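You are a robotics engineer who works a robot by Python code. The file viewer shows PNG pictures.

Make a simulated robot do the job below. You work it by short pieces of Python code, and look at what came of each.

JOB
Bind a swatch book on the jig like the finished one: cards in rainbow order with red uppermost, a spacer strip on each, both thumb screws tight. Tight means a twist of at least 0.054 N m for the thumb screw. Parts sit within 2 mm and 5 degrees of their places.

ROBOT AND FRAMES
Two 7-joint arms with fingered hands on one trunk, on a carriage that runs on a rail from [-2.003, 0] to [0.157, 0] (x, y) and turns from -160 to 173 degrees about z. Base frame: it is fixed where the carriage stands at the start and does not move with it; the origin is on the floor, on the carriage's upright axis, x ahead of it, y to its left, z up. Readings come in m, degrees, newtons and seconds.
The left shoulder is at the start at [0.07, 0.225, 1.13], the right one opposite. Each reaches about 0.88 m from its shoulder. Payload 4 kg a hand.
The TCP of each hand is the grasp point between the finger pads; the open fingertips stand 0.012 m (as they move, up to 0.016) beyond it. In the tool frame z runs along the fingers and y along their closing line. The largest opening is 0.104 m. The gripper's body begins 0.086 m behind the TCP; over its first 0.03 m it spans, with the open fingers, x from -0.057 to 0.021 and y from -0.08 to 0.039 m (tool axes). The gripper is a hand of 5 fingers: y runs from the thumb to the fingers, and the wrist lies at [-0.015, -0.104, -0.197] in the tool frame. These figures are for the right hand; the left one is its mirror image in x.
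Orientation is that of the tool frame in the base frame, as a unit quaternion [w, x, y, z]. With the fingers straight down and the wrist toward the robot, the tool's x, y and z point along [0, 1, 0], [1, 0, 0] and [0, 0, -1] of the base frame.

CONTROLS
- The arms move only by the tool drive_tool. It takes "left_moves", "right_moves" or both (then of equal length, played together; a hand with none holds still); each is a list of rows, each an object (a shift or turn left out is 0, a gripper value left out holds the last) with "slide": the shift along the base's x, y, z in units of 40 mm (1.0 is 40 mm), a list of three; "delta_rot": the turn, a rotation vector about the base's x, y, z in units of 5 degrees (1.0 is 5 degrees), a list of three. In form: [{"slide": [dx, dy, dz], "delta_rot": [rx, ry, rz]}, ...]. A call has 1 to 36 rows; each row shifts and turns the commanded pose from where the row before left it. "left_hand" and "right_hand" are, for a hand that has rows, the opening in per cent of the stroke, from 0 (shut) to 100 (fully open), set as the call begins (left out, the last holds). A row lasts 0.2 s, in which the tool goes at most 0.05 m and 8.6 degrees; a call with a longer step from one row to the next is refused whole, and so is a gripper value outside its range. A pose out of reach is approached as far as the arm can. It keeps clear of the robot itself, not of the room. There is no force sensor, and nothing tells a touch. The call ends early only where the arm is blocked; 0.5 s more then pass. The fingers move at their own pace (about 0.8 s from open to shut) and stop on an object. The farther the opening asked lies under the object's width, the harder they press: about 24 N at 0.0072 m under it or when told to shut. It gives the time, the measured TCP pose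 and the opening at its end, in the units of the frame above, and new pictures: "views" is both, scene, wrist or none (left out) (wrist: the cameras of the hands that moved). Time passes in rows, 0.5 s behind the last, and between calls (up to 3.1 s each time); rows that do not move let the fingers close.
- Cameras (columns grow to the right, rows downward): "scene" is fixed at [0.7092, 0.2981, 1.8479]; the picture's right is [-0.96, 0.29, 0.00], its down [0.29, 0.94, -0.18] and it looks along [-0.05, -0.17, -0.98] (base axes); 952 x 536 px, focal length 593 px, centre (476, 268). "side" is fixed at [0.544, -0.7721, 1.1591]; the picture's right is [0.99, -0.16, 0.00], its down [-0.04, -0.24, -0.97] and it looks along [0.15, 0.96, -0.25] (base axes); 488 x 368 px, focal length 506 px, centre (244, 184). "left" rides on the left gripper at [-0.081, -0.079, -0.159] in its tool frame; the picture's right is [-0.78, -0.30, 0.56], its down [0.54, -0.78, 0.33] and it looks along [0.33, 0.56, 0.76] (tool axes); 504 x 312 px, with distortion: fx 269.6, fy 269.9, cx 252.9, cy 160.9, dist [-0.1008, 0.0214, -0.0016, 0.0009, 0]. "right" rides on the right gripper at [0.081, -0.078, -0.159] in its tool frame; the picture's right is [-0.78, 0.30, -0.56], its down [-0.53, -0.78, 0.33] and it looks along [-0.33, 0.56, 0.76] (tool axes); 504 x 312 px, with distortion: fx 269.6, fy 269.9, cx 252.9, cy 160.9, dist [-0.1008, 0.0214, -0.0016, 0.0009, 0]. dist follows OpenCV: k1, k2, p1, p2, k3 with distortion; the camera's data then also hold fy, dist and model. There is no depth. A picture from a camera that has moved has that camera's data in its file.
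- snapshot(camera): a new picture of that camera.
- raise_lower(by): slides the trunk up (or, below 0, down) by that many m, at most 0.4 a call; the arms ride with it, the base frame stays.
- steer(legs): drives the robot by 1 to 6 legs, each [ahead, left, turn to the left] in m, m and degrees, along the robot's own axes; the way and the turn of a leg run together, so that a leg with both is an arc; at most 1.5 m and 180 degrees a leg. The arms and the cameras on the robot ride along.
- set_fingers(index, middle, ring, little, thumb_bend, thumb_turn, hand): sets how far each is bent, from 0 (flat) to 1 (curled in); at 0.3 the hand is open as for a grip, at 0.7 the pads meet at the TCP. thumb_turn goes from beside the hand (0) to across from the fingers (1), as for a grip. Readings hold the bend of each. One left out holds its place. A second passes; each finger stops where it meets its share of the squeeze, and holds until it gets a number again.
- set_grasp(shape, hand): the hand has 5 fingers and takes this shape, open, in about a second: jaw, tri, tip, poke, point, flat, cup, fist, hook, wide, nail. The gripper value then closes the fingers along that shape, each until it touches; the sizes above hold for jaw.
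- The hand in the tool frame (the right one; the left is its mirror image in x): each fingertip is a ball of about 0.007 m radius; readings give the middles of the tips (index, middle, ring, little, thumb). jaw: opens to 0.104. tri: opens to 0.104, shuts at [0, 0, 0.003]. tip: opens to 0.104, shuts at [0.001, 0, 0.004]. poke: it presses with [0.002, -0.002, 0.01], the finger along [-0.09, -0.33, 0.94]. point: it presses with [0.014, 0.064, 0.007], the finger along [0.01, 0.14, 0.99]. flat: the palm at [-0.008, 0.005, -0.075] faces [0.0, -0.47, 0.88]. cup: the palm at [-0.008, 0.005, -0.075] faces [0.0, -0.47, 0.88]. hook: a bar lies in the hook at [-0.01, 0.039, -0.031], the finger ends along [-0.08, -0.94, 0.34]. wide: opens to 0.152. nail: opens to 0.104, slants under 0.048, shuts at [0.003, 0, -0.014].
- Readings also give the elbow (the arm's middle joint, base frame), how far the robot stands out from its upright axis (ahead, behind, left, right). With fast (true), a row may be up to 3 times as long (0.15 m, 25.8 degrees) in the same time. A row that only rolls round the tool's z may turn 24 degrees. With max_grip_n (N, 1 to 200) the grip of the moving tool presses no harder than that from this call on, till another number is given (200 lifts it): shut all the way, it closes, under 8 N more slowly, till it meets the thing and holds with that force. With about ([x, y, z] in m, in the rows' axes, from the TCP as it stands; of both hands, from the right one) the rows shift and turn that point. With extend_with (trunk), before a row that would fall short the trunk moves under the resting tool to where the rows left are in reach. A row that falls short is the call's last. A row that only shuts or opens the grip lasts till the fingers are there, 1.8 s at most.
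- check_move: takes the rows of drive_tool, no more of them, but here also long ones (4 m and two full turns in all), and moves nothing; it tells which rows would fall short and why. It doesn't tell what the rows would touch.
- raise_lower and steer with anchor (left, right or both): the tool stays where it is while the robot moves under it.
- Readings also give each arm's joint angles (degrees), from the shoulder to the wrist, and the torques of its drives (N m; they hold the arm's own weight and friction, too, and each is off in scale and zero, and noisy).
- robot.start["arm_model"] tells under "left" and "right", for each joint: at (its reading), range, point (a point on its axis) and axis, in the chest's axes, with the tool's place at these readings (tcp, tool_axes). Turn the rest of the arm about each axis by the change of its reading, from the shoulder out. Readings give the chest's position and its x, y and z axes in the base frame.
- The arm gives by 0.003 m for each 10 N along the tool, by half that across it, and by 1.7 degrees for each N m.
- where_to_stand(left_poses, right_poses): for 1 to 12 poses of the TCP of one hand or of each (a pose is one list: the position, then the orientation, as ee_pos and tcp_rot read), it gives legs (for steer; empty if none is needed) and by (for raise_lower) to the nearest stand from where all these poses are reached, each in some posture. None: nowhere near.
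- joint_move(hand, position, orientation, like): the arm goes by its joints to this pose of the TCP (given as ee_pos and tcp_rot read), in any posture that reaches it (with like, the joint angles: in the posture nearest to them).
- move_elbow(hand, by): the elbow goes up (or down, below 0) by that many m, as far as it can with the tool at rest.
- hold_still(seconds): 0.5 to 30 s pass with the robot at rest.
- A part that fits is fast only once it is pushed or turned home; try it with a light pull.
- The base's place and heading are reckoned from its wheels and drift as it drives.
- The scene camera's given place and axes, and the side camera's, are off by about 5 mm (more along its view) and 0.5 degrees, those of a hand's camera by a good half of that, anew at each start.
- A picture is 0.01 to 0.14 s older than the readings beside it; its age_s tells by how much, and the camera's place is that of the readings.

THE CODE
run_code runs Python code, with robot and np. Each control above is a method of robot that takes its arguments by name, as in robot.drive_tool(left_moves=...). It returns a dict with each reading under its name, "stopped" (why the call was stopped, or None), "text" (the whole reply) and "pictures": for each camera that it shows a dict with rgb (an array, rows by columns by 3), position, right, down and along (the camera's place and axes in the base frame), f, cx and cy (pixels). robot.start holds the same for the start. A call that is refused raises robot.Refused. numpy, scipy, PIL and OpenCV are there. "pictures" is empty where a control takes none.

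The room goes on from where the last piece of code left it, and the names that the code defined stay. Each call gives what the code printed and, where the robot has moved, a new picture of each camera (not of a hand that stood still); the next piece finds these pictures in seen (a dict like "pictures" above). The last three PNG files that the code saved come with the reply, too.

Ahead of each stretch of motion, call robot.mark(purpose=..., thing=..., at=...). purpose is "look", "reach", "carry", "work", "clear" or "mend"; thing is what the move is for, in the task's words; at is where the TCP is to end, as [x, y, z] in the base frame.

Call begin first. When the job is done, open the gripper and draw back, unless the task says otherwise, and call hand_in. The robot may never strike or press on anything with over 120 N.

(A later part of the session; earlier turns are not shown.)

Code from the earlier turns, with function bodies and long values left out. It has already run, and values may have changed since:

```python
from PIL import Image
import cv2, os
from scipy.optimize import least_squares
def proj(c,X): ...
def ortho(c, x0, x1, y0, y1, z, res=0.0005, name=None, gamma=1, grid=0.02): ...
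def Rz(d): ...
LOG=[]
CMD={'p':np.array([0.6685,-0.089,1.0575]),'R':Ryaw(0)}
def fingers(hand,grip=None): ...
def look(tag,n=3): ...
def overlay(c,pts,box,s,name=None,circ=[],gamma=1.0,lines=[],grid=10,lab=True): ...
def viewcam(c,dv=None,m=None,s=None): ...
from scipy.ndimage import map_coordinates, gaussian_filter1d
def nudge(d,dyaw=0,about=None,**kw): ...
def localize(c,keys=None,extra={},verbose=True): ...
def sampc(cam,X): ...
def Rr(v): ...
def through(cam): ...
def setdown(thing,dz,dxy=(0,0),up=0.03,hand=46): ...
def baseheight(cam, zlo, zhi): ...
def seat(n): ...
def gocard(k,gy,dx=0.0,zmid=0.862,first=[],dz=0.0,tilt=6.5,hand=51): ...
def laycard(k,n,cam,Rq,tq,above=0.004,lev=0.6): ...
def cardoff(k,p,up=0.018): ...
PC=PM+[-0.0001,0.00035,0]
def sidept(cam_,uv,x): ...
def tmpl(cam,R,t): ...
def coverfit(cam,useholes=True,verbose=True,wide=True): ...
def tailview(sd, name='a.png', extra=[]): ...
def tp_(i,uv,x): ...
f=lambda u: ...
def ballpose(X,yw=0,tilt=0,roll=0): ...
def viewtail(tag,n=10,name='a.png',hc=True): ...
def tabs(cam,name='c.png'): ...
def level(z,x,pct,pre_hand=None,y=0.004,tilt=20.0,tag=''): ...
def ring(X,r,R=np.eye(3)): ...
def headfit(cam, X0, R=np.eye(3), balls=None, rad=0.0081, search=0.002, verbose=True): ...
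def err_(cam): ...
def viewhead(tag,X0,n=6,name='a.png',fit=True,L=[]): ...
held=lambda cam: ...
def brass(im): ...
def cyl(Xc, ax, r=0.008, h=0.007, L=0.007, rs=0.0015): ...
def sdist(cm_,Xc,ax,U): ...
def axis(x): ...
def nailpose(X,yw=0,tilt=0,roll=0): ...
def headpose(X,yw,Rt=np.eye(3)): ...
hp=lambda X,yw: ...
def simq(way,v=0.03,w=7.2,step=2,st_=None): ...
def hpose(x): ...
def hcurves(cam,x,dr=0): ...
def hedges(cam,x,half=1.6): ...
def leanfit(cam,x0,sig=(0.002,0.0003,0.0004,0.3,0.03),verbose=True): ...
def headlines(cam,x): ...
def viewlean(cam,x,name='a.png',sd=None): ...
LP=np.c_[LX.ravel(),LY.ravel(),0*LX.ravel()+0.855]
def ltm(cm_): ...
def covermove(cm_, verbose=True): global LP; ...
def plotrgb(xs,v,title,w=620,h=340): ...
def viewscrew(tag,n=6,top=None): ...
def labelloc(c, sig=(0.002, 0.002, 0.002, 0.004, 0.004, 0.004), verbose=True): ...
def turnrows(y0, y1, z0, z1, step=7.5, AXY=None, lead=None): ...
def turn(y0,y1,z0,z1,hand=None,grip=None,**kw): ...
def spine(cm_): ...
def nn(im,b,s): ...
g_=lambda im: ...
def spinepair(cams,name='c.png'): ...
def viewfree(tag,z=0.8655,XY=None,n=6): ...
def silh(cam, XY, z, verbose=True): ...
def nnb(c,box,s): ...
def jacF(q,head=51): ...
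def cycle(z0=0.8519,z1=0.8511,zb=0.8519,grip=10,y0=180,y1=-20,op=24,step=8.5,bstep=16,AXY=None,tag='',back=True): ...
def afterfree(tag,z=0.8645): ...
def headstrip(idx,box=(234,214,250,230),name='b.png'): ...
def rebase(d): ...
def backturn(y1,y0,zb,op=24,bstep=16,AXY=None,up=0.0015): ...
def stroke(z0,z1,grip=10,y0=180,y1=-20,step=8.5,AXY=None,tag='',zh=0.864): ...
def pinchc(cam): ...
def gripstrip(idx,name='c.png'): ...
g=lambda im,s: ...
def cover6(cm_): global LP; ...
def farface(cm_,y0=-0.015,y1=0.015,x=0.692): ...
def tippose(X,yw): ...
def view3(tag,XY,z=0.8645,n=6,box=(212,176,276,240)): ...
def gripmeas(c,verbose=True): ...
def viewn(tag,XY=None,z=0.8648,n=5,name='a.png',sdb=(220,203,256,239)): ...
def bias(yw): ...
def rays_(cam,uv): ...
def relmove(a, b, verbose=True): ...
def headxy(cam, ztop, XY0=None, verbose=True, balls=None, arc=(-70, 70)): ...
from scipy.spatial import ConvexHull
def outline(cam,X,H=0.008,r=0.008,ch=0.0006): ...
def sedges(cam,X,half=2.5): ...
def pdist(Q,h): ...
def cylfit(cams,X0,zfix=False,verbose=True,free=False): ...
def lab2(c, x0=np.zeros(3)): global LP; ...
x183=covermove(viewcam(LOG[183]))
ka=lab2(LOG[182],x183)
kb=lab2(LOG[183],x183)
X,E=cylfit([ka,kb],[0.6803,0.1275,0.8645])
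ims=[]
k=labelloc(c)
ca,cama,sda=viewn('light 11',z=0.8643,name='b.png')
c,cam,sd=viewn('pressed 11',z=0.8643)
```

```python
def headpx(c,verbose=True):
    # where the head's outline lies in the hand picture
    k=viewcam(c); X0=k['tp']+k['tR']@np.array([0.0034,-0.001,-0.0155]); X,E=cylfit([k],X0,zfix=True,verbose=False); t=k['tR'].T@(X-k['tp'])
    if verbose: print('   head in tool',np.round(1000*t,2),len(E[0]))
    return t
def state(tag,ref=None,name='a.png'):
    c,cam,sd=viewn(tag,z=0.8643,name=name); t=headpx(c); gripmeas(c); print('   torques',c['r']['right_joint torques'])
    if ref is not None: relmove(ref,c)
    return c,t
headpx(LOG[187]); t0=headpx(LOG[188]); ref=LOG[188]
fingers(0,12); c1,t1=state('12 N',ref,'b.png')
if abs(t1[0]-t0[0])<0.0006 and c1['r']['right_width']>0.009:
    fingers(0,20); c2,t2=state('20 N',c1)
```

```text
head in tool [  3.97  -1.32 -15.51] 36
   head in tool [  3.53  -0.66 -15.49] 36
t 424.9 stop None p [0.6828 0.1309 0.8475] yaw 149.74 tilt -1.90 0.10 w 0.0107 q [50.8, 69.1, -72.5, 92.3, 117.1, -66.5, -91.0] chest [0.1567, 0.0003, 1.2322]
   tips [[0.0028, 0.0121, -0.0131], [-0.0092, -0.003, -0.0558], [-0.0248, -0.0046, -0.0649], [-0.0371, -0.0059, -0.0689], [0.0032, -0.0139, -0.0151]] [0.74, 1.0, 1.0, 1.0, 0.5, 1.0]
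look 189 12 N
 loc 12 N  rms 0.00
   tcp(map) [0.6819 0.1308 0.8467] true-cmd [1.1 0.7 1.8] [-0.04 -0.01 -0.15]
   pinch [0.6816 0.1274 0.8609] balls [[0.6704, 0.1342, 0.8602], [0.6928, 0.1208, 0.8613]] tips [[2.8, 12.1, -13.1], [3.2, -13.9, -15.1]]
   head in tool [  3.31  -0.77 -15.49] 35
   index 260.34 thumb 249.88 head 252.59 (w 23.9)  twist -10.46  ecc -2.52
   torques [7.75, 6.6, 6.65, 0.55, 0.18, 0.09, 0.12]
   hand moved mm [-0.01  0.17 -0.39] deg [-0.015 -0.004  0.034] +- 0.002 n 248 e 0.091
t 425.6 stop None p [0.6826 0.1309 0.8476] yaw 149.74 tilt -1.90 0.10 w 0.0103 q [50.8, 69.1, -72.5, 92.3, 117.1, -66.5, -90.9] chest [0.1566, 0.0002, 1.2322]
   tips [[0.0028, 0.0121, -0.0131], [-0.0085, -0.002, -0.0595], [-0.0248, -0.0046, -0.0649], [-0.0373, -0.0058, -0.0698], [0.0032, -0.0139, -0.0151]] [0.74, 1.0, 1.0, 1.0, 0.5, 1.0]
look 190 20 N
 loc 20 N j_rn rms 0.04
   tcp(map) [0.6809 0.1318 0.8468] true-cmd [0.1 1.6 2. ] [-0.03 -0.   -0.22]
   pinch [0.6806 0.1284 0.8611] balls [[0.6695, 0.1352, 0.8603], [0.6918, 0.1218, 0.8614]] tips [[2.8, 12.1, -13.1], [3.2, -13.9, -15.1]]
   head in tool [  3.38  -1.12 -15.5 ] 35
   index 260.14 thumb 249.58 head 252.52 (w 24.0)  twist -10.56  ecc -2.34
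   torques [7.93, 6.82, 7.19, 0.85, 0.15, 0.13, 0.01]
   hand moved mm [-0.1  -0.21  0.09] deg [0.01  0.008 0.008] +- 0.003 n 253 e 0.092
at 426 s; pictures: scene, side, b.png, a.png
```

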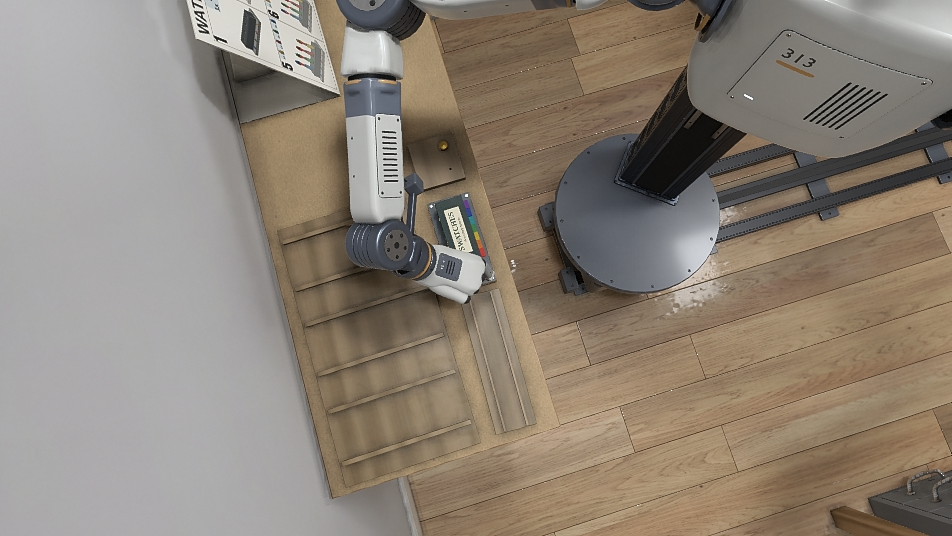

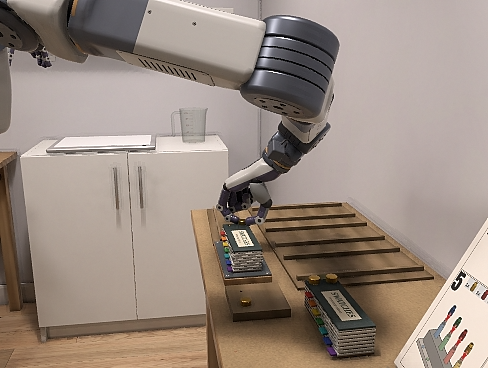

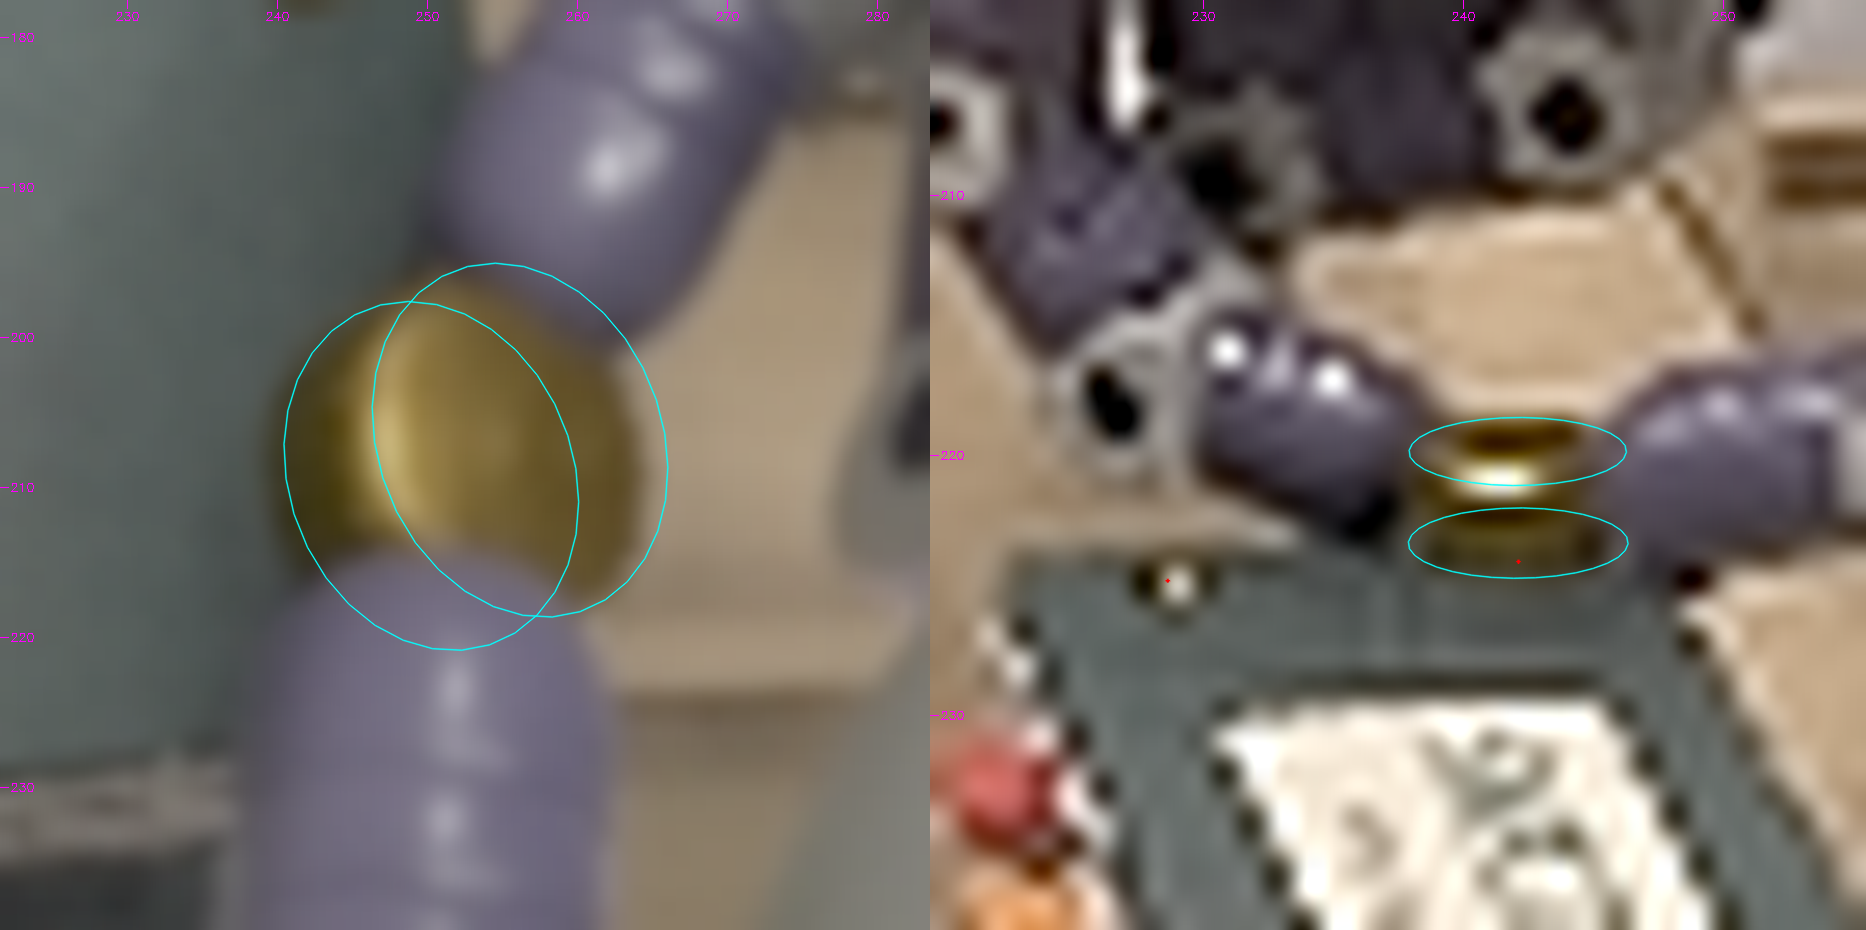

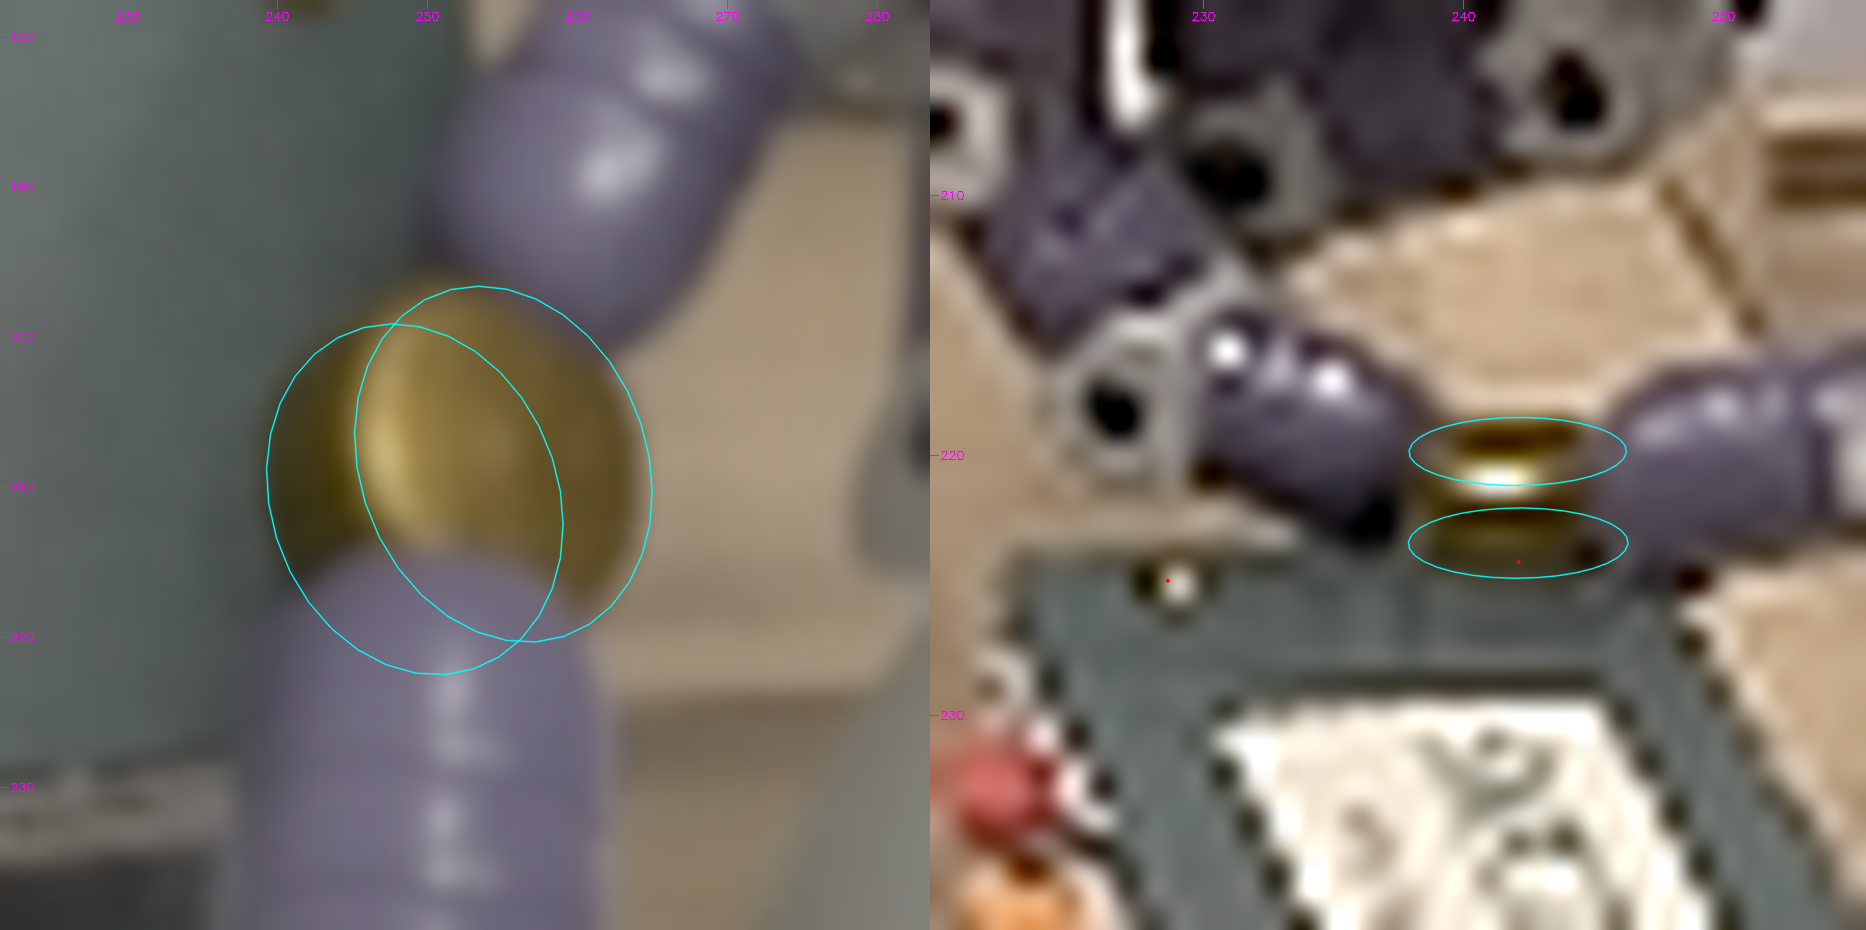

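```python
cref,t=state('ref before tightening',LOG[190])
```

```text
look 191 ref before tightening
 loc ref before tightening j_rn rms 0.04
   tcp(map) [0.6809 0.1318 0.8468] true-cmd [0.2 1.6 2. ] [-0.03 -0.   -0.22]
   pinch [0.6806 0.1284 0.8611] balls [[0.6695, 0.1352, 0.8603], [0.6918, 0.1218, 0.8614]] tips [[2.8, 12.1, -13.1], [3.2, -13.9, -15.1]]
   head in tool [  3.39  -1.12 -15.5 ] 35
   index 260.14 thumb 249.61 head 252.49 (w 24.0)  twist -10.53  ecc -2.38
   torques [7.93, 6.82, 7.19, 0.85, 0.15, 0.13, 0.01]
   hand moved mm [ 0.   -0.   -0.02] deg [0. 0. 0.] +- 0.000 n 237 e 0.015
at 426 s; pictures: a.png
```

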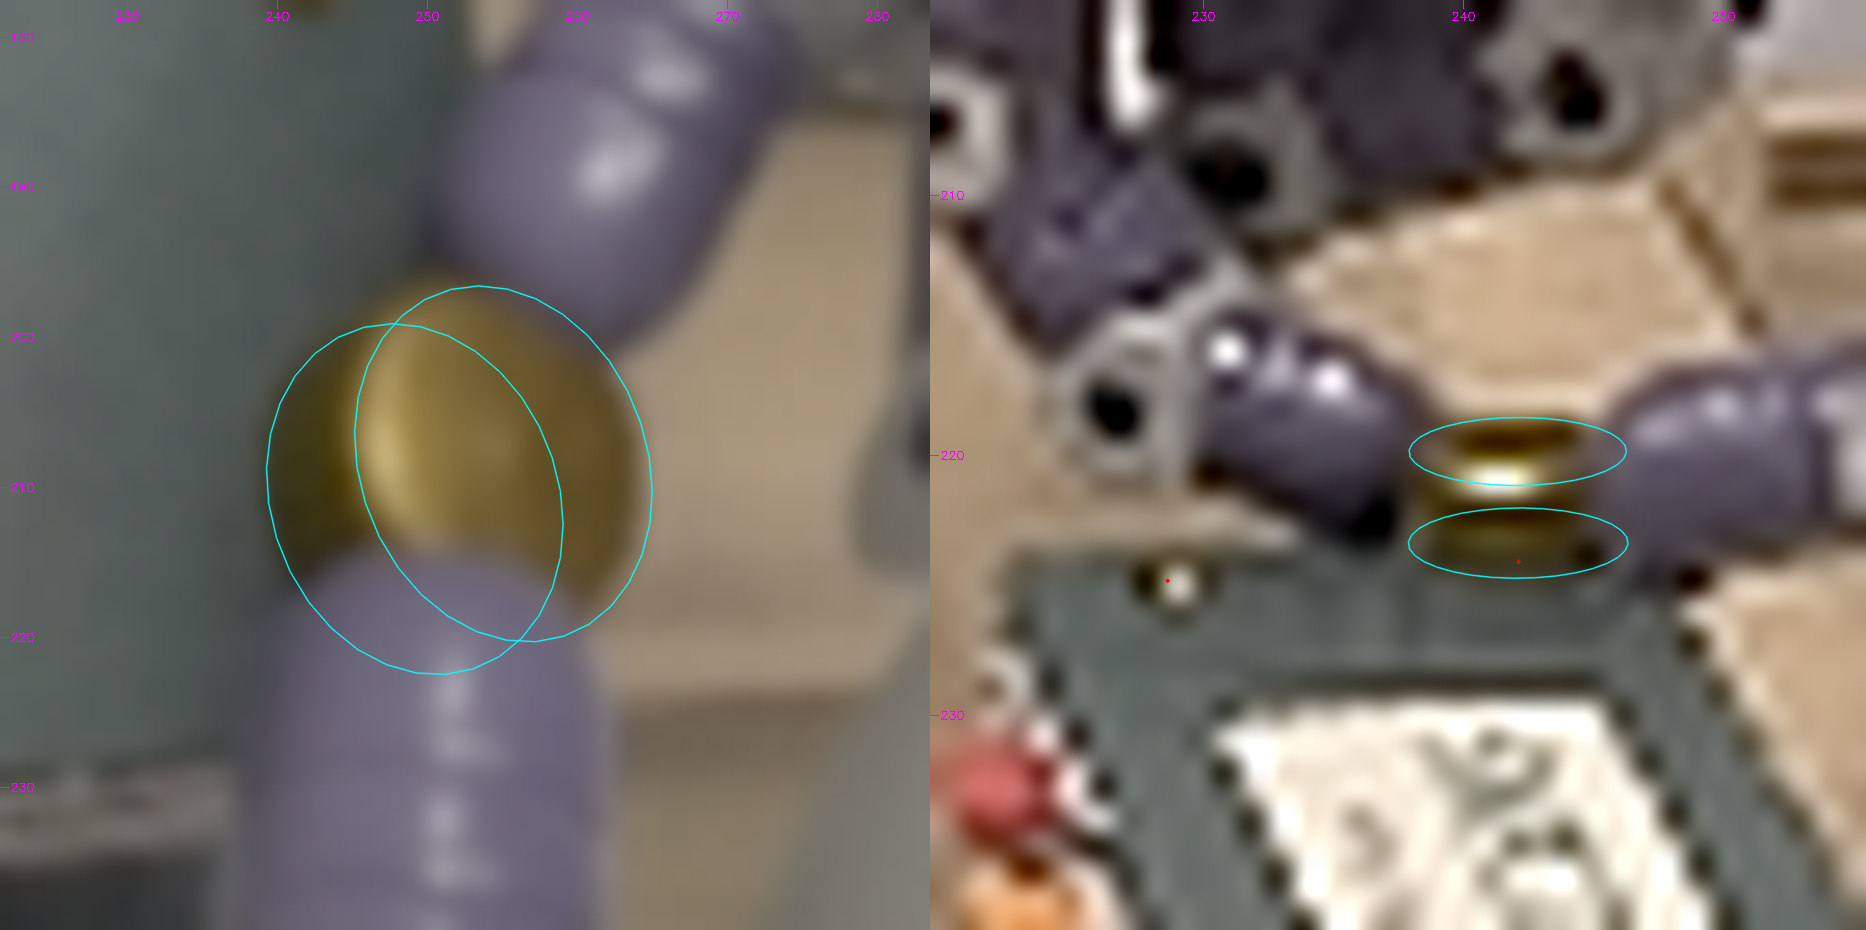

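```python
robot.mark(purpose='work',thing='thumb screw',at=[0.681,0.131,0.847])
def twist(d,**kw):
    pc=CMD['p']+CMD['R']@np.array([0.0033,-0.001,-0.0143]); return nudge([0,0,0],dyaw=d,about=(pc[0],pc[1]),**kw)
r=twist(-10,nmin=3)
c1,t=state('twist 10',cref)
```

```text
t 426.5 stop None p [0.6823 0.131  0.848 ] yaw 140.15 tilt -2.15 0.26 w 0.0102 q [48.8, 72.0, -72.1, 95.6, 117.2, -59.1, -83.8] chest [0.1565, 0.0004, 1.2322]
   rows 3 meas-cmd mm [0.9068 0.9654 3.1599]
look 192 twist 10
 loc twist 10  rms 0.00
   tcp(map) [0.6816 0.1304 0.8474] true-cmd [0.2 0.3 2.6] [-0.04  0.16  0.12]
   pinch [0.6808 0.1271 0.8617] balls [[0.6721, 0.1346, 0.8616], [0.6924, 0.1198, 0.8617]] tips [[2.9, 10.6, -13.8], [1.3, -14.5, -14.8]]
   head in tool [  2.69  -1.27 -15.51] 35
   index 259.96 thumb 251.21 head 253.06 (w 23.8)  twist -8.75  ecc -2.53
   torques [7.66, 7.92, 6.83, -0.61, -0.17, 0.12, 0.14]
   hand moved mm [-4.84 -1.57  3.91] deg [ 1.172 -0.143 -2.038] +- 6.097 n 108 e 32.826
at 426 s; pictures: scene, right, side, a.png
```

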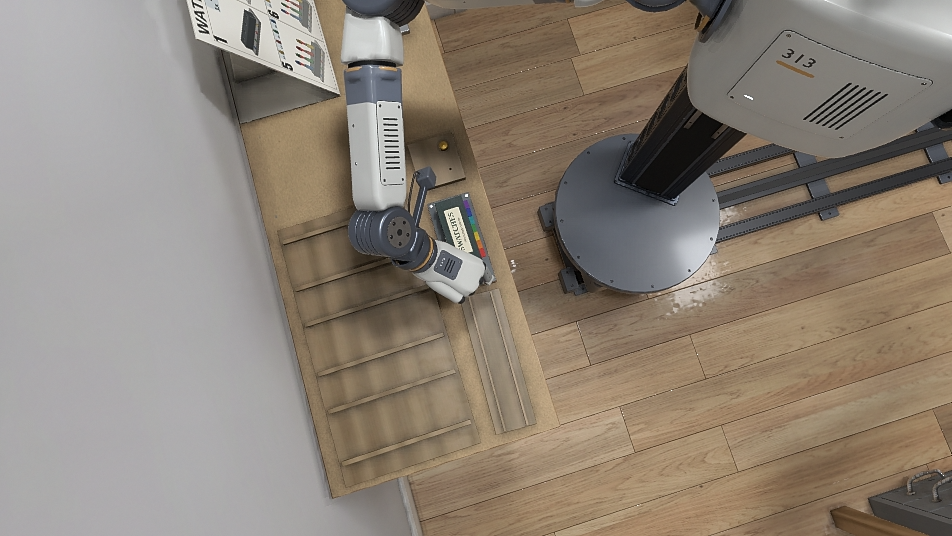

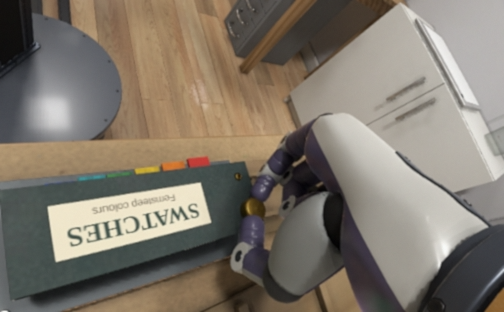

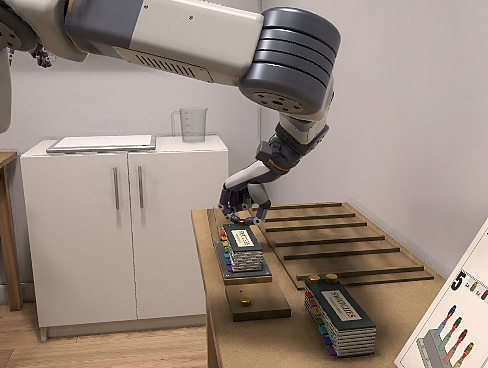

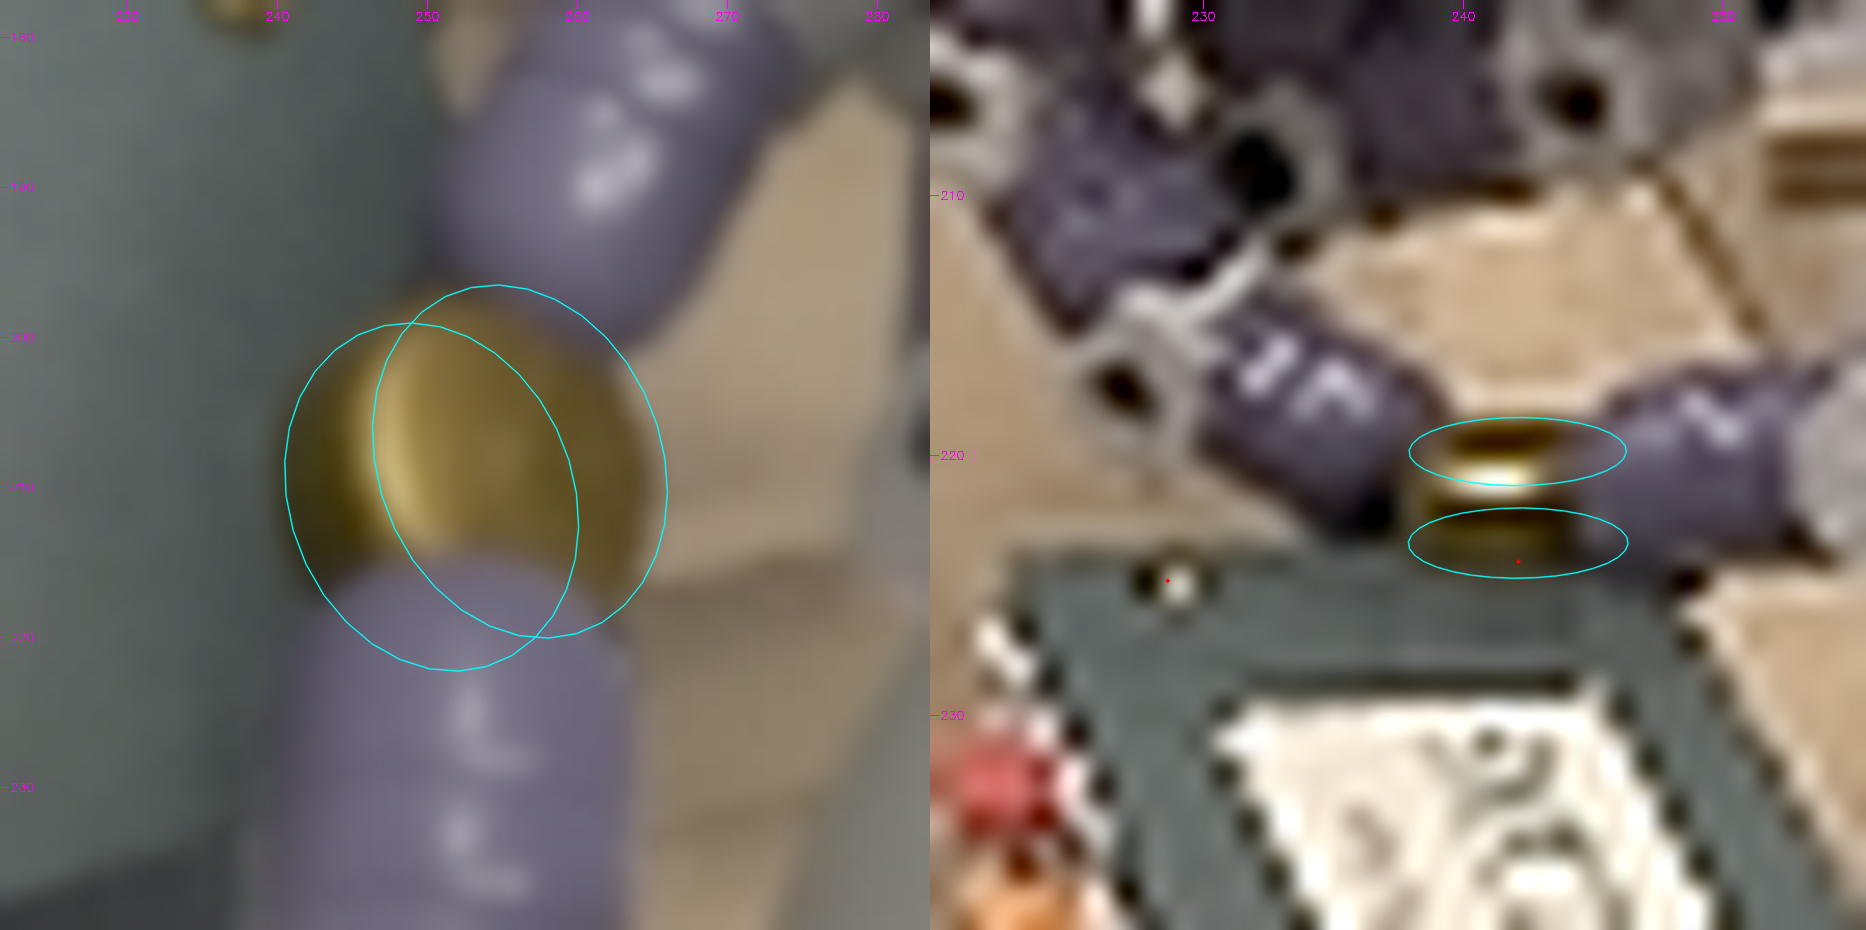

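```python
r=twist(-10,nmin=3)
c2,t=state('twist 20')
```

```text
t 427.3 stop None p [0.6826 0.1311 0.8479] yaw 130.38 tilt -2.55 0.28 w 0.01 q [46.9, 74.8, -72.0, 98.9, 116.9, -51.2, -76.1] chest [0.1568, 0.0003, 1.2322]
   rows 3 meas-cmd mm [0.6154 1.2874 3.0599]
look 193 twist 20
 loc twist 20  rms 0.00
   tcp(map) [0.6822 0.1315 0.8474] true-cmd [0.2 1.7 2.6] [0.14 0.4  0.23]
   pinch [0.6808 0.1284 0.8617] balls [[0.6735, 0.1373, 0.8616], [0.6921, 0.1202, 0.8622]] tips [[2.9, 10.6, -13.8], [-0.2, -14.4, -15.4]]
   head in tool [  2.39  -1.19 -15.51] 34
   index 260.22 thumb 252.93 head 253.36 (w 23.8)  twist -7.29  ecc -3.22
   torques [6.23, 8.7, 6.95, 0.24, -0.1, 0.2, 0.03]
at 427 s; pictures: scene, right, side, a.png
```

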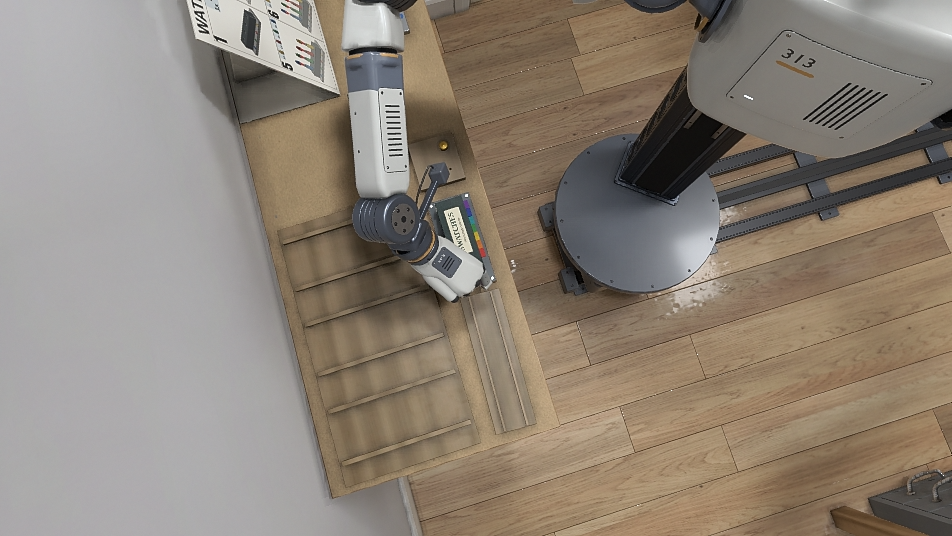

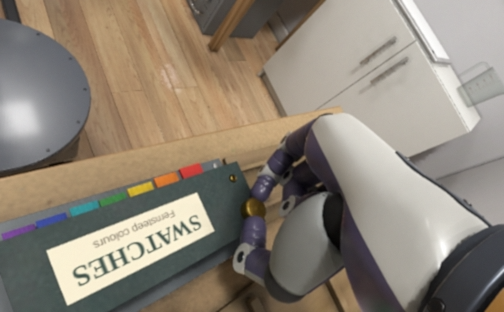

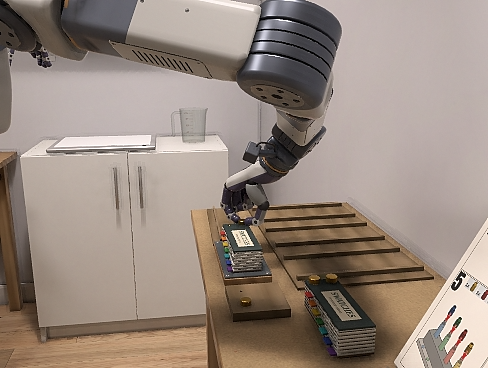

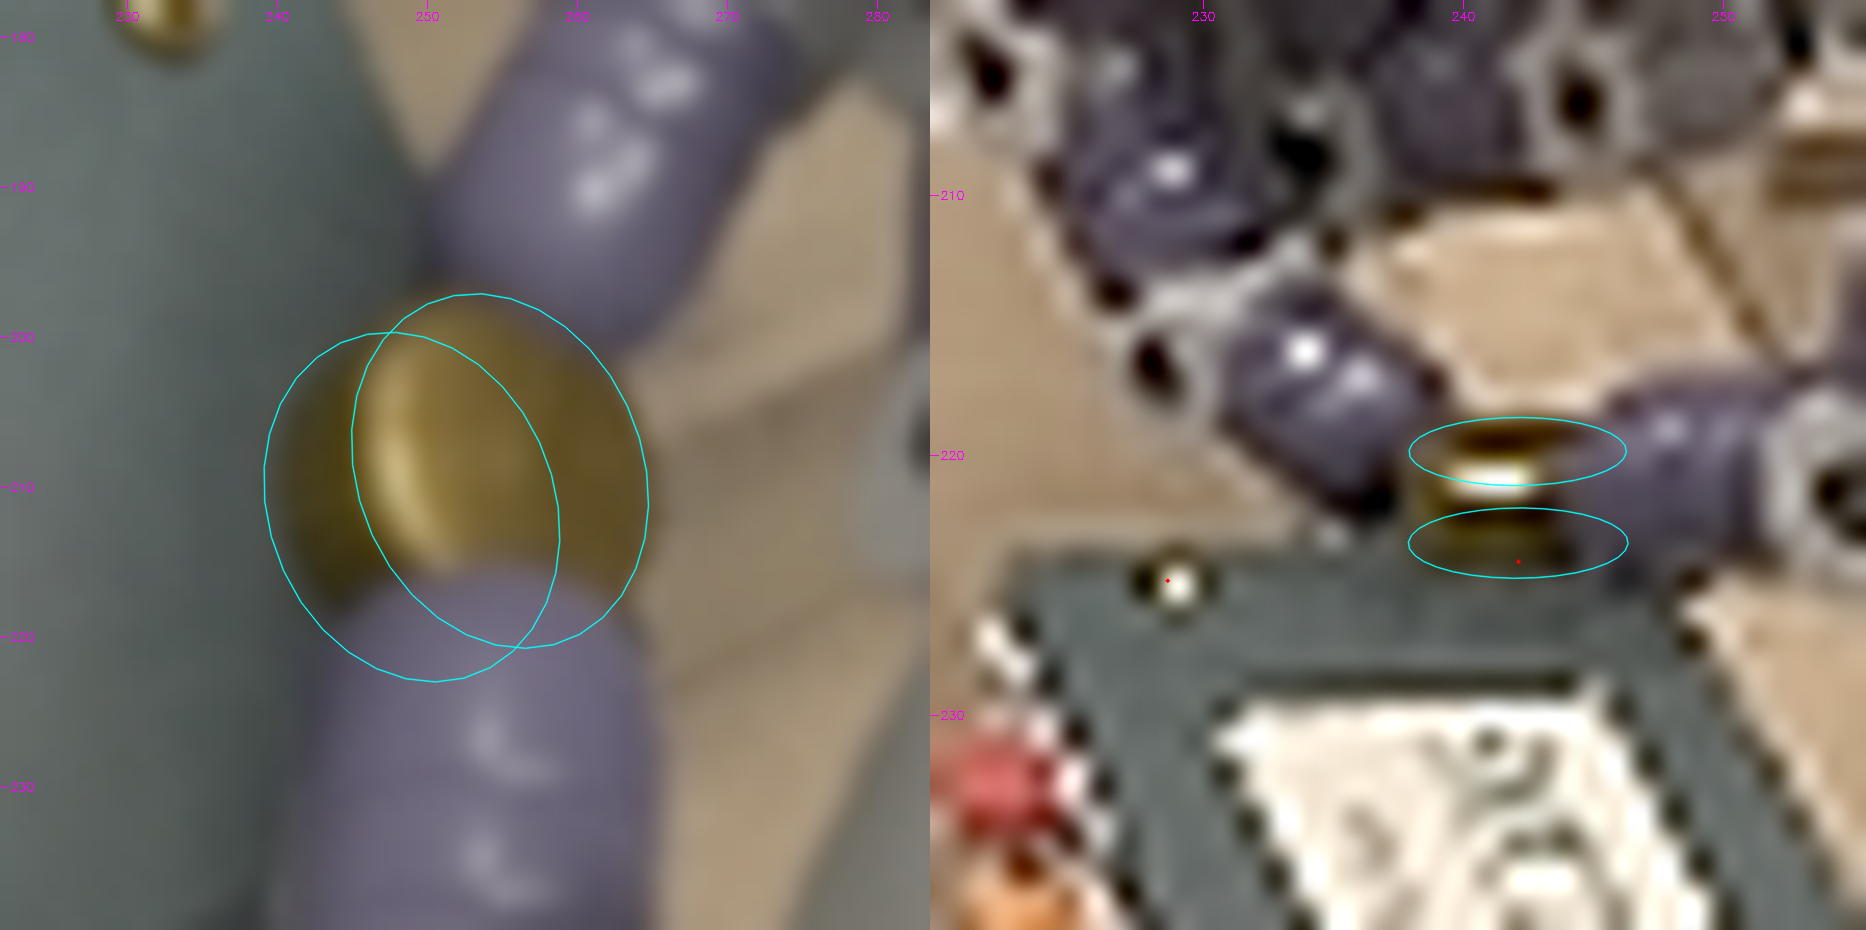

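```python
r=twist(-9,nmin=3)
c3,t=state('twist 29')
```

```text
t 428.2 stop None p [0.6839 0.1313 0.8475] yaw 121.21 tilt -2.37 0.41 w 0.0097 q [45.6, 77.2, -72.4, 102.2, 114.4, -43.7, -67.2] chest [0.1569, 0.0006, 1.2322]
   rows 3 meas-cmd mm [1.4232 1.7725 2.6599]
look 194 twist 29
 loc twist 29  rms 0.00
   tcp(map) [0.6836 0.1309 0.8465] true-cmd [1.1 1.4 1.7] [0.12 0.35 0.1 ]
   pinch [0.6817 0.1281 0.8608] balls [[0.676, 0.138, 0.8607], [0.6902, 0.1195, 0.8623]] tips [[2.9, 10.6, -13.8], [0.3, -12.5, -16.3]]
   head in tool [  3.18  -1.19 -15.51] 35
   index 260.63 thumb 253.28 head 252.68 (w 24.7)  twist -7.35  ecc -4.27
   torques [6.12, 9.18, 6.39, 0.44, -0.04, 0.08, 0.12]
at 428 s; pictures: scene, right, side, a.png
```

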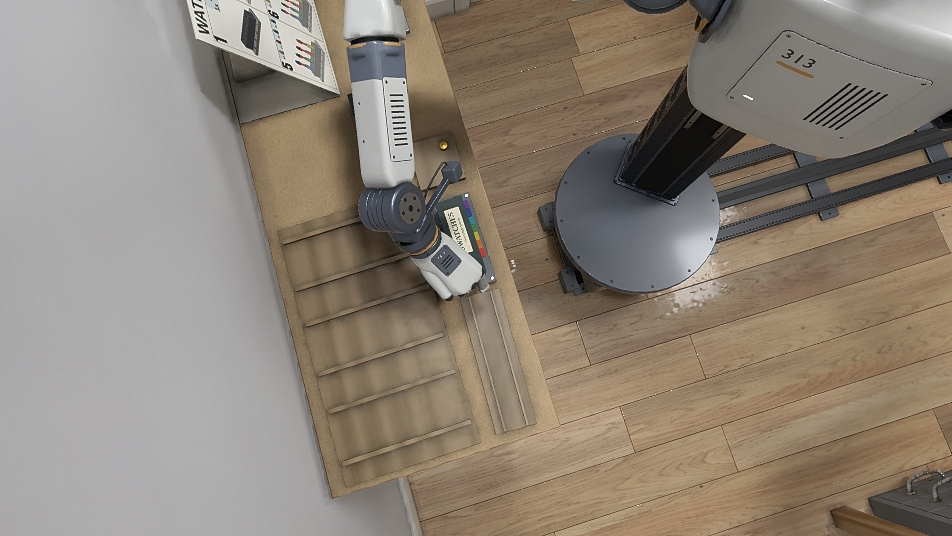

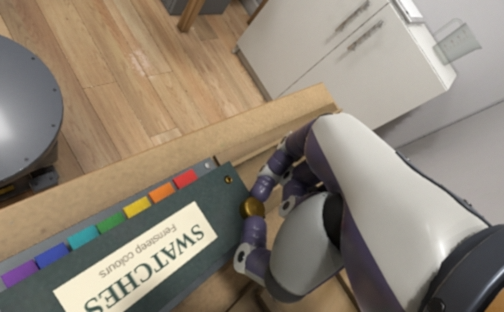

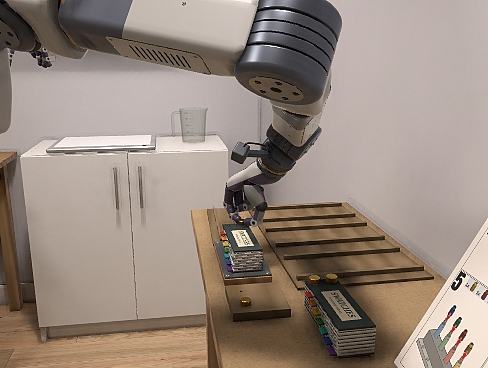

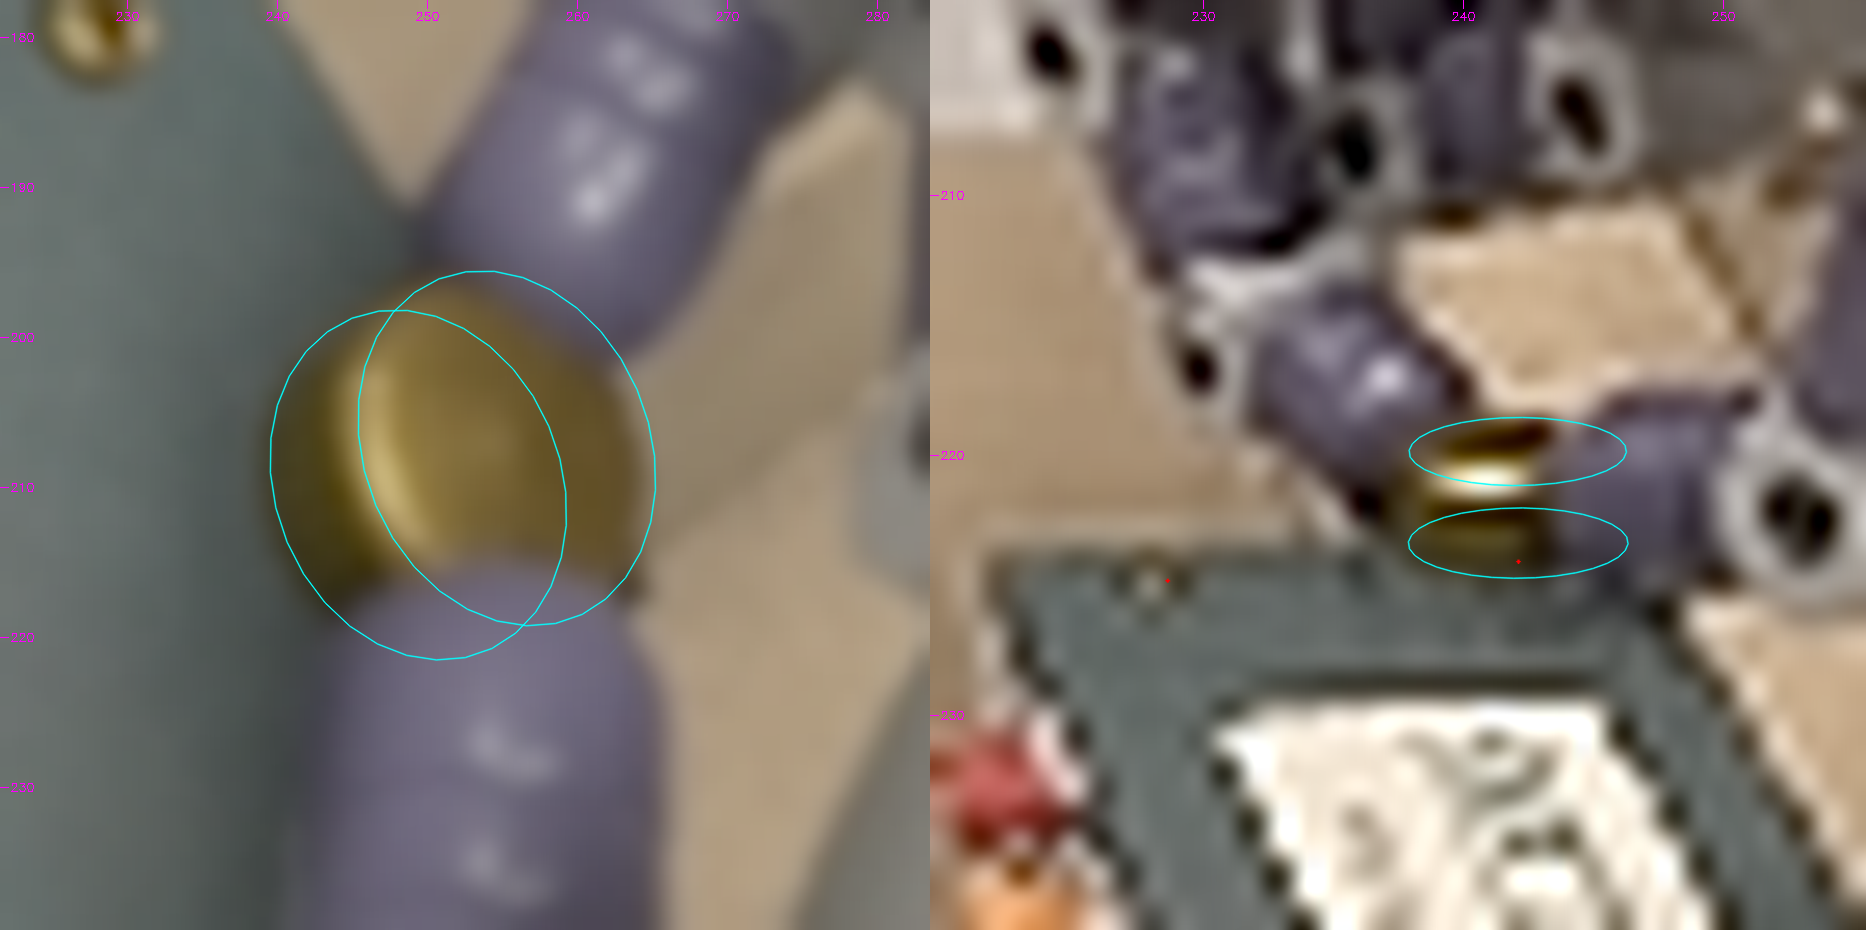

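```python
c3b=look('loaded',n=10); gripmeas(c3b); localize(c3b)
robot.mark(purpose='clear',thing='thumb screw',at=[0.683,0.131,0.847])
r=fingers(0,1)
c4,t=state('eased',c3b)
c4b=look('eased2',n=10); relmove(c3b,c4b); relmove(c3,c3b)
```

```text
look 195 loaded
   index 260.63 thumb 253.26 head 252.74 (w 24.7)  twist -7.37  ecc -4.20
 loc loaded  rms 0.00
   tcp(map) [0.6836 0.1309 0.8465] true-cmd [1.1 1.4 1.7] [0.12 0.35 0.1 ]
t 428.8 stop None p [0.6838 0.1304 0.8467] yaw 121.21 tilt -2.48 0.38 w 0.0096 q [45.6, 77.2, -72.4, 102.2, 114.3, -43.7, -67.1] chest [0.1571, 0.0006, 1.2322]
   tips [[0.0029, 0.0106, -0.0138], [-0.0085, -0.002, -0.0595], [-0.0248, -0.0046, -0.0649], [-0.0373, -0.0058, -0.0698], [0.002, -0.0139, -0.0164]] [0.74, 1.0, 1.0, 1.0, 0.5, 1.0]
look 196 eased
 loc eased  rms 0.00
   tcp(map) [0.6838 0.131  0.8464] true-cmd [1.3 1.5 1.5] [0.14 0.37 0.08]
   pinch [0.682  0.1282 0.8606] balls [[0.6762, 0.1382, 0.8606], [0.6897, 0.1176, 0.8622]] tips [[2.9, 10.6, -13.8], [2.0, -13.9, -16.4]]
   head in tool [  3.02  -0.86 -15.5 ] 34
   index 260.93 thumb 249.53 head 253.10 (w 24.9)  twist -11.40  ecc -2.13
   torques [6.18, 8.23, 6.88, 0.26, 0.31, -0.03, 0.14]
   hand moved mm [ 0.97 -0.43 -0.8 ] deg [-0.099 -0.112 -0.353] +- 0.005 n 234 e 0.119
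look 197 eased2
   hand moved mm [ 0.52 -0.51 -1.33] deg [-0.108 -0.12  -0.393] +- 0.007 n 234 e 0.174
   hand moved mm [ 0.   -0.01  0.02] deg [-0.001  0.001  0.   ] +- 0.000 n 246 e 0.015
at 430 s; pictures: scene, side, a.png
```

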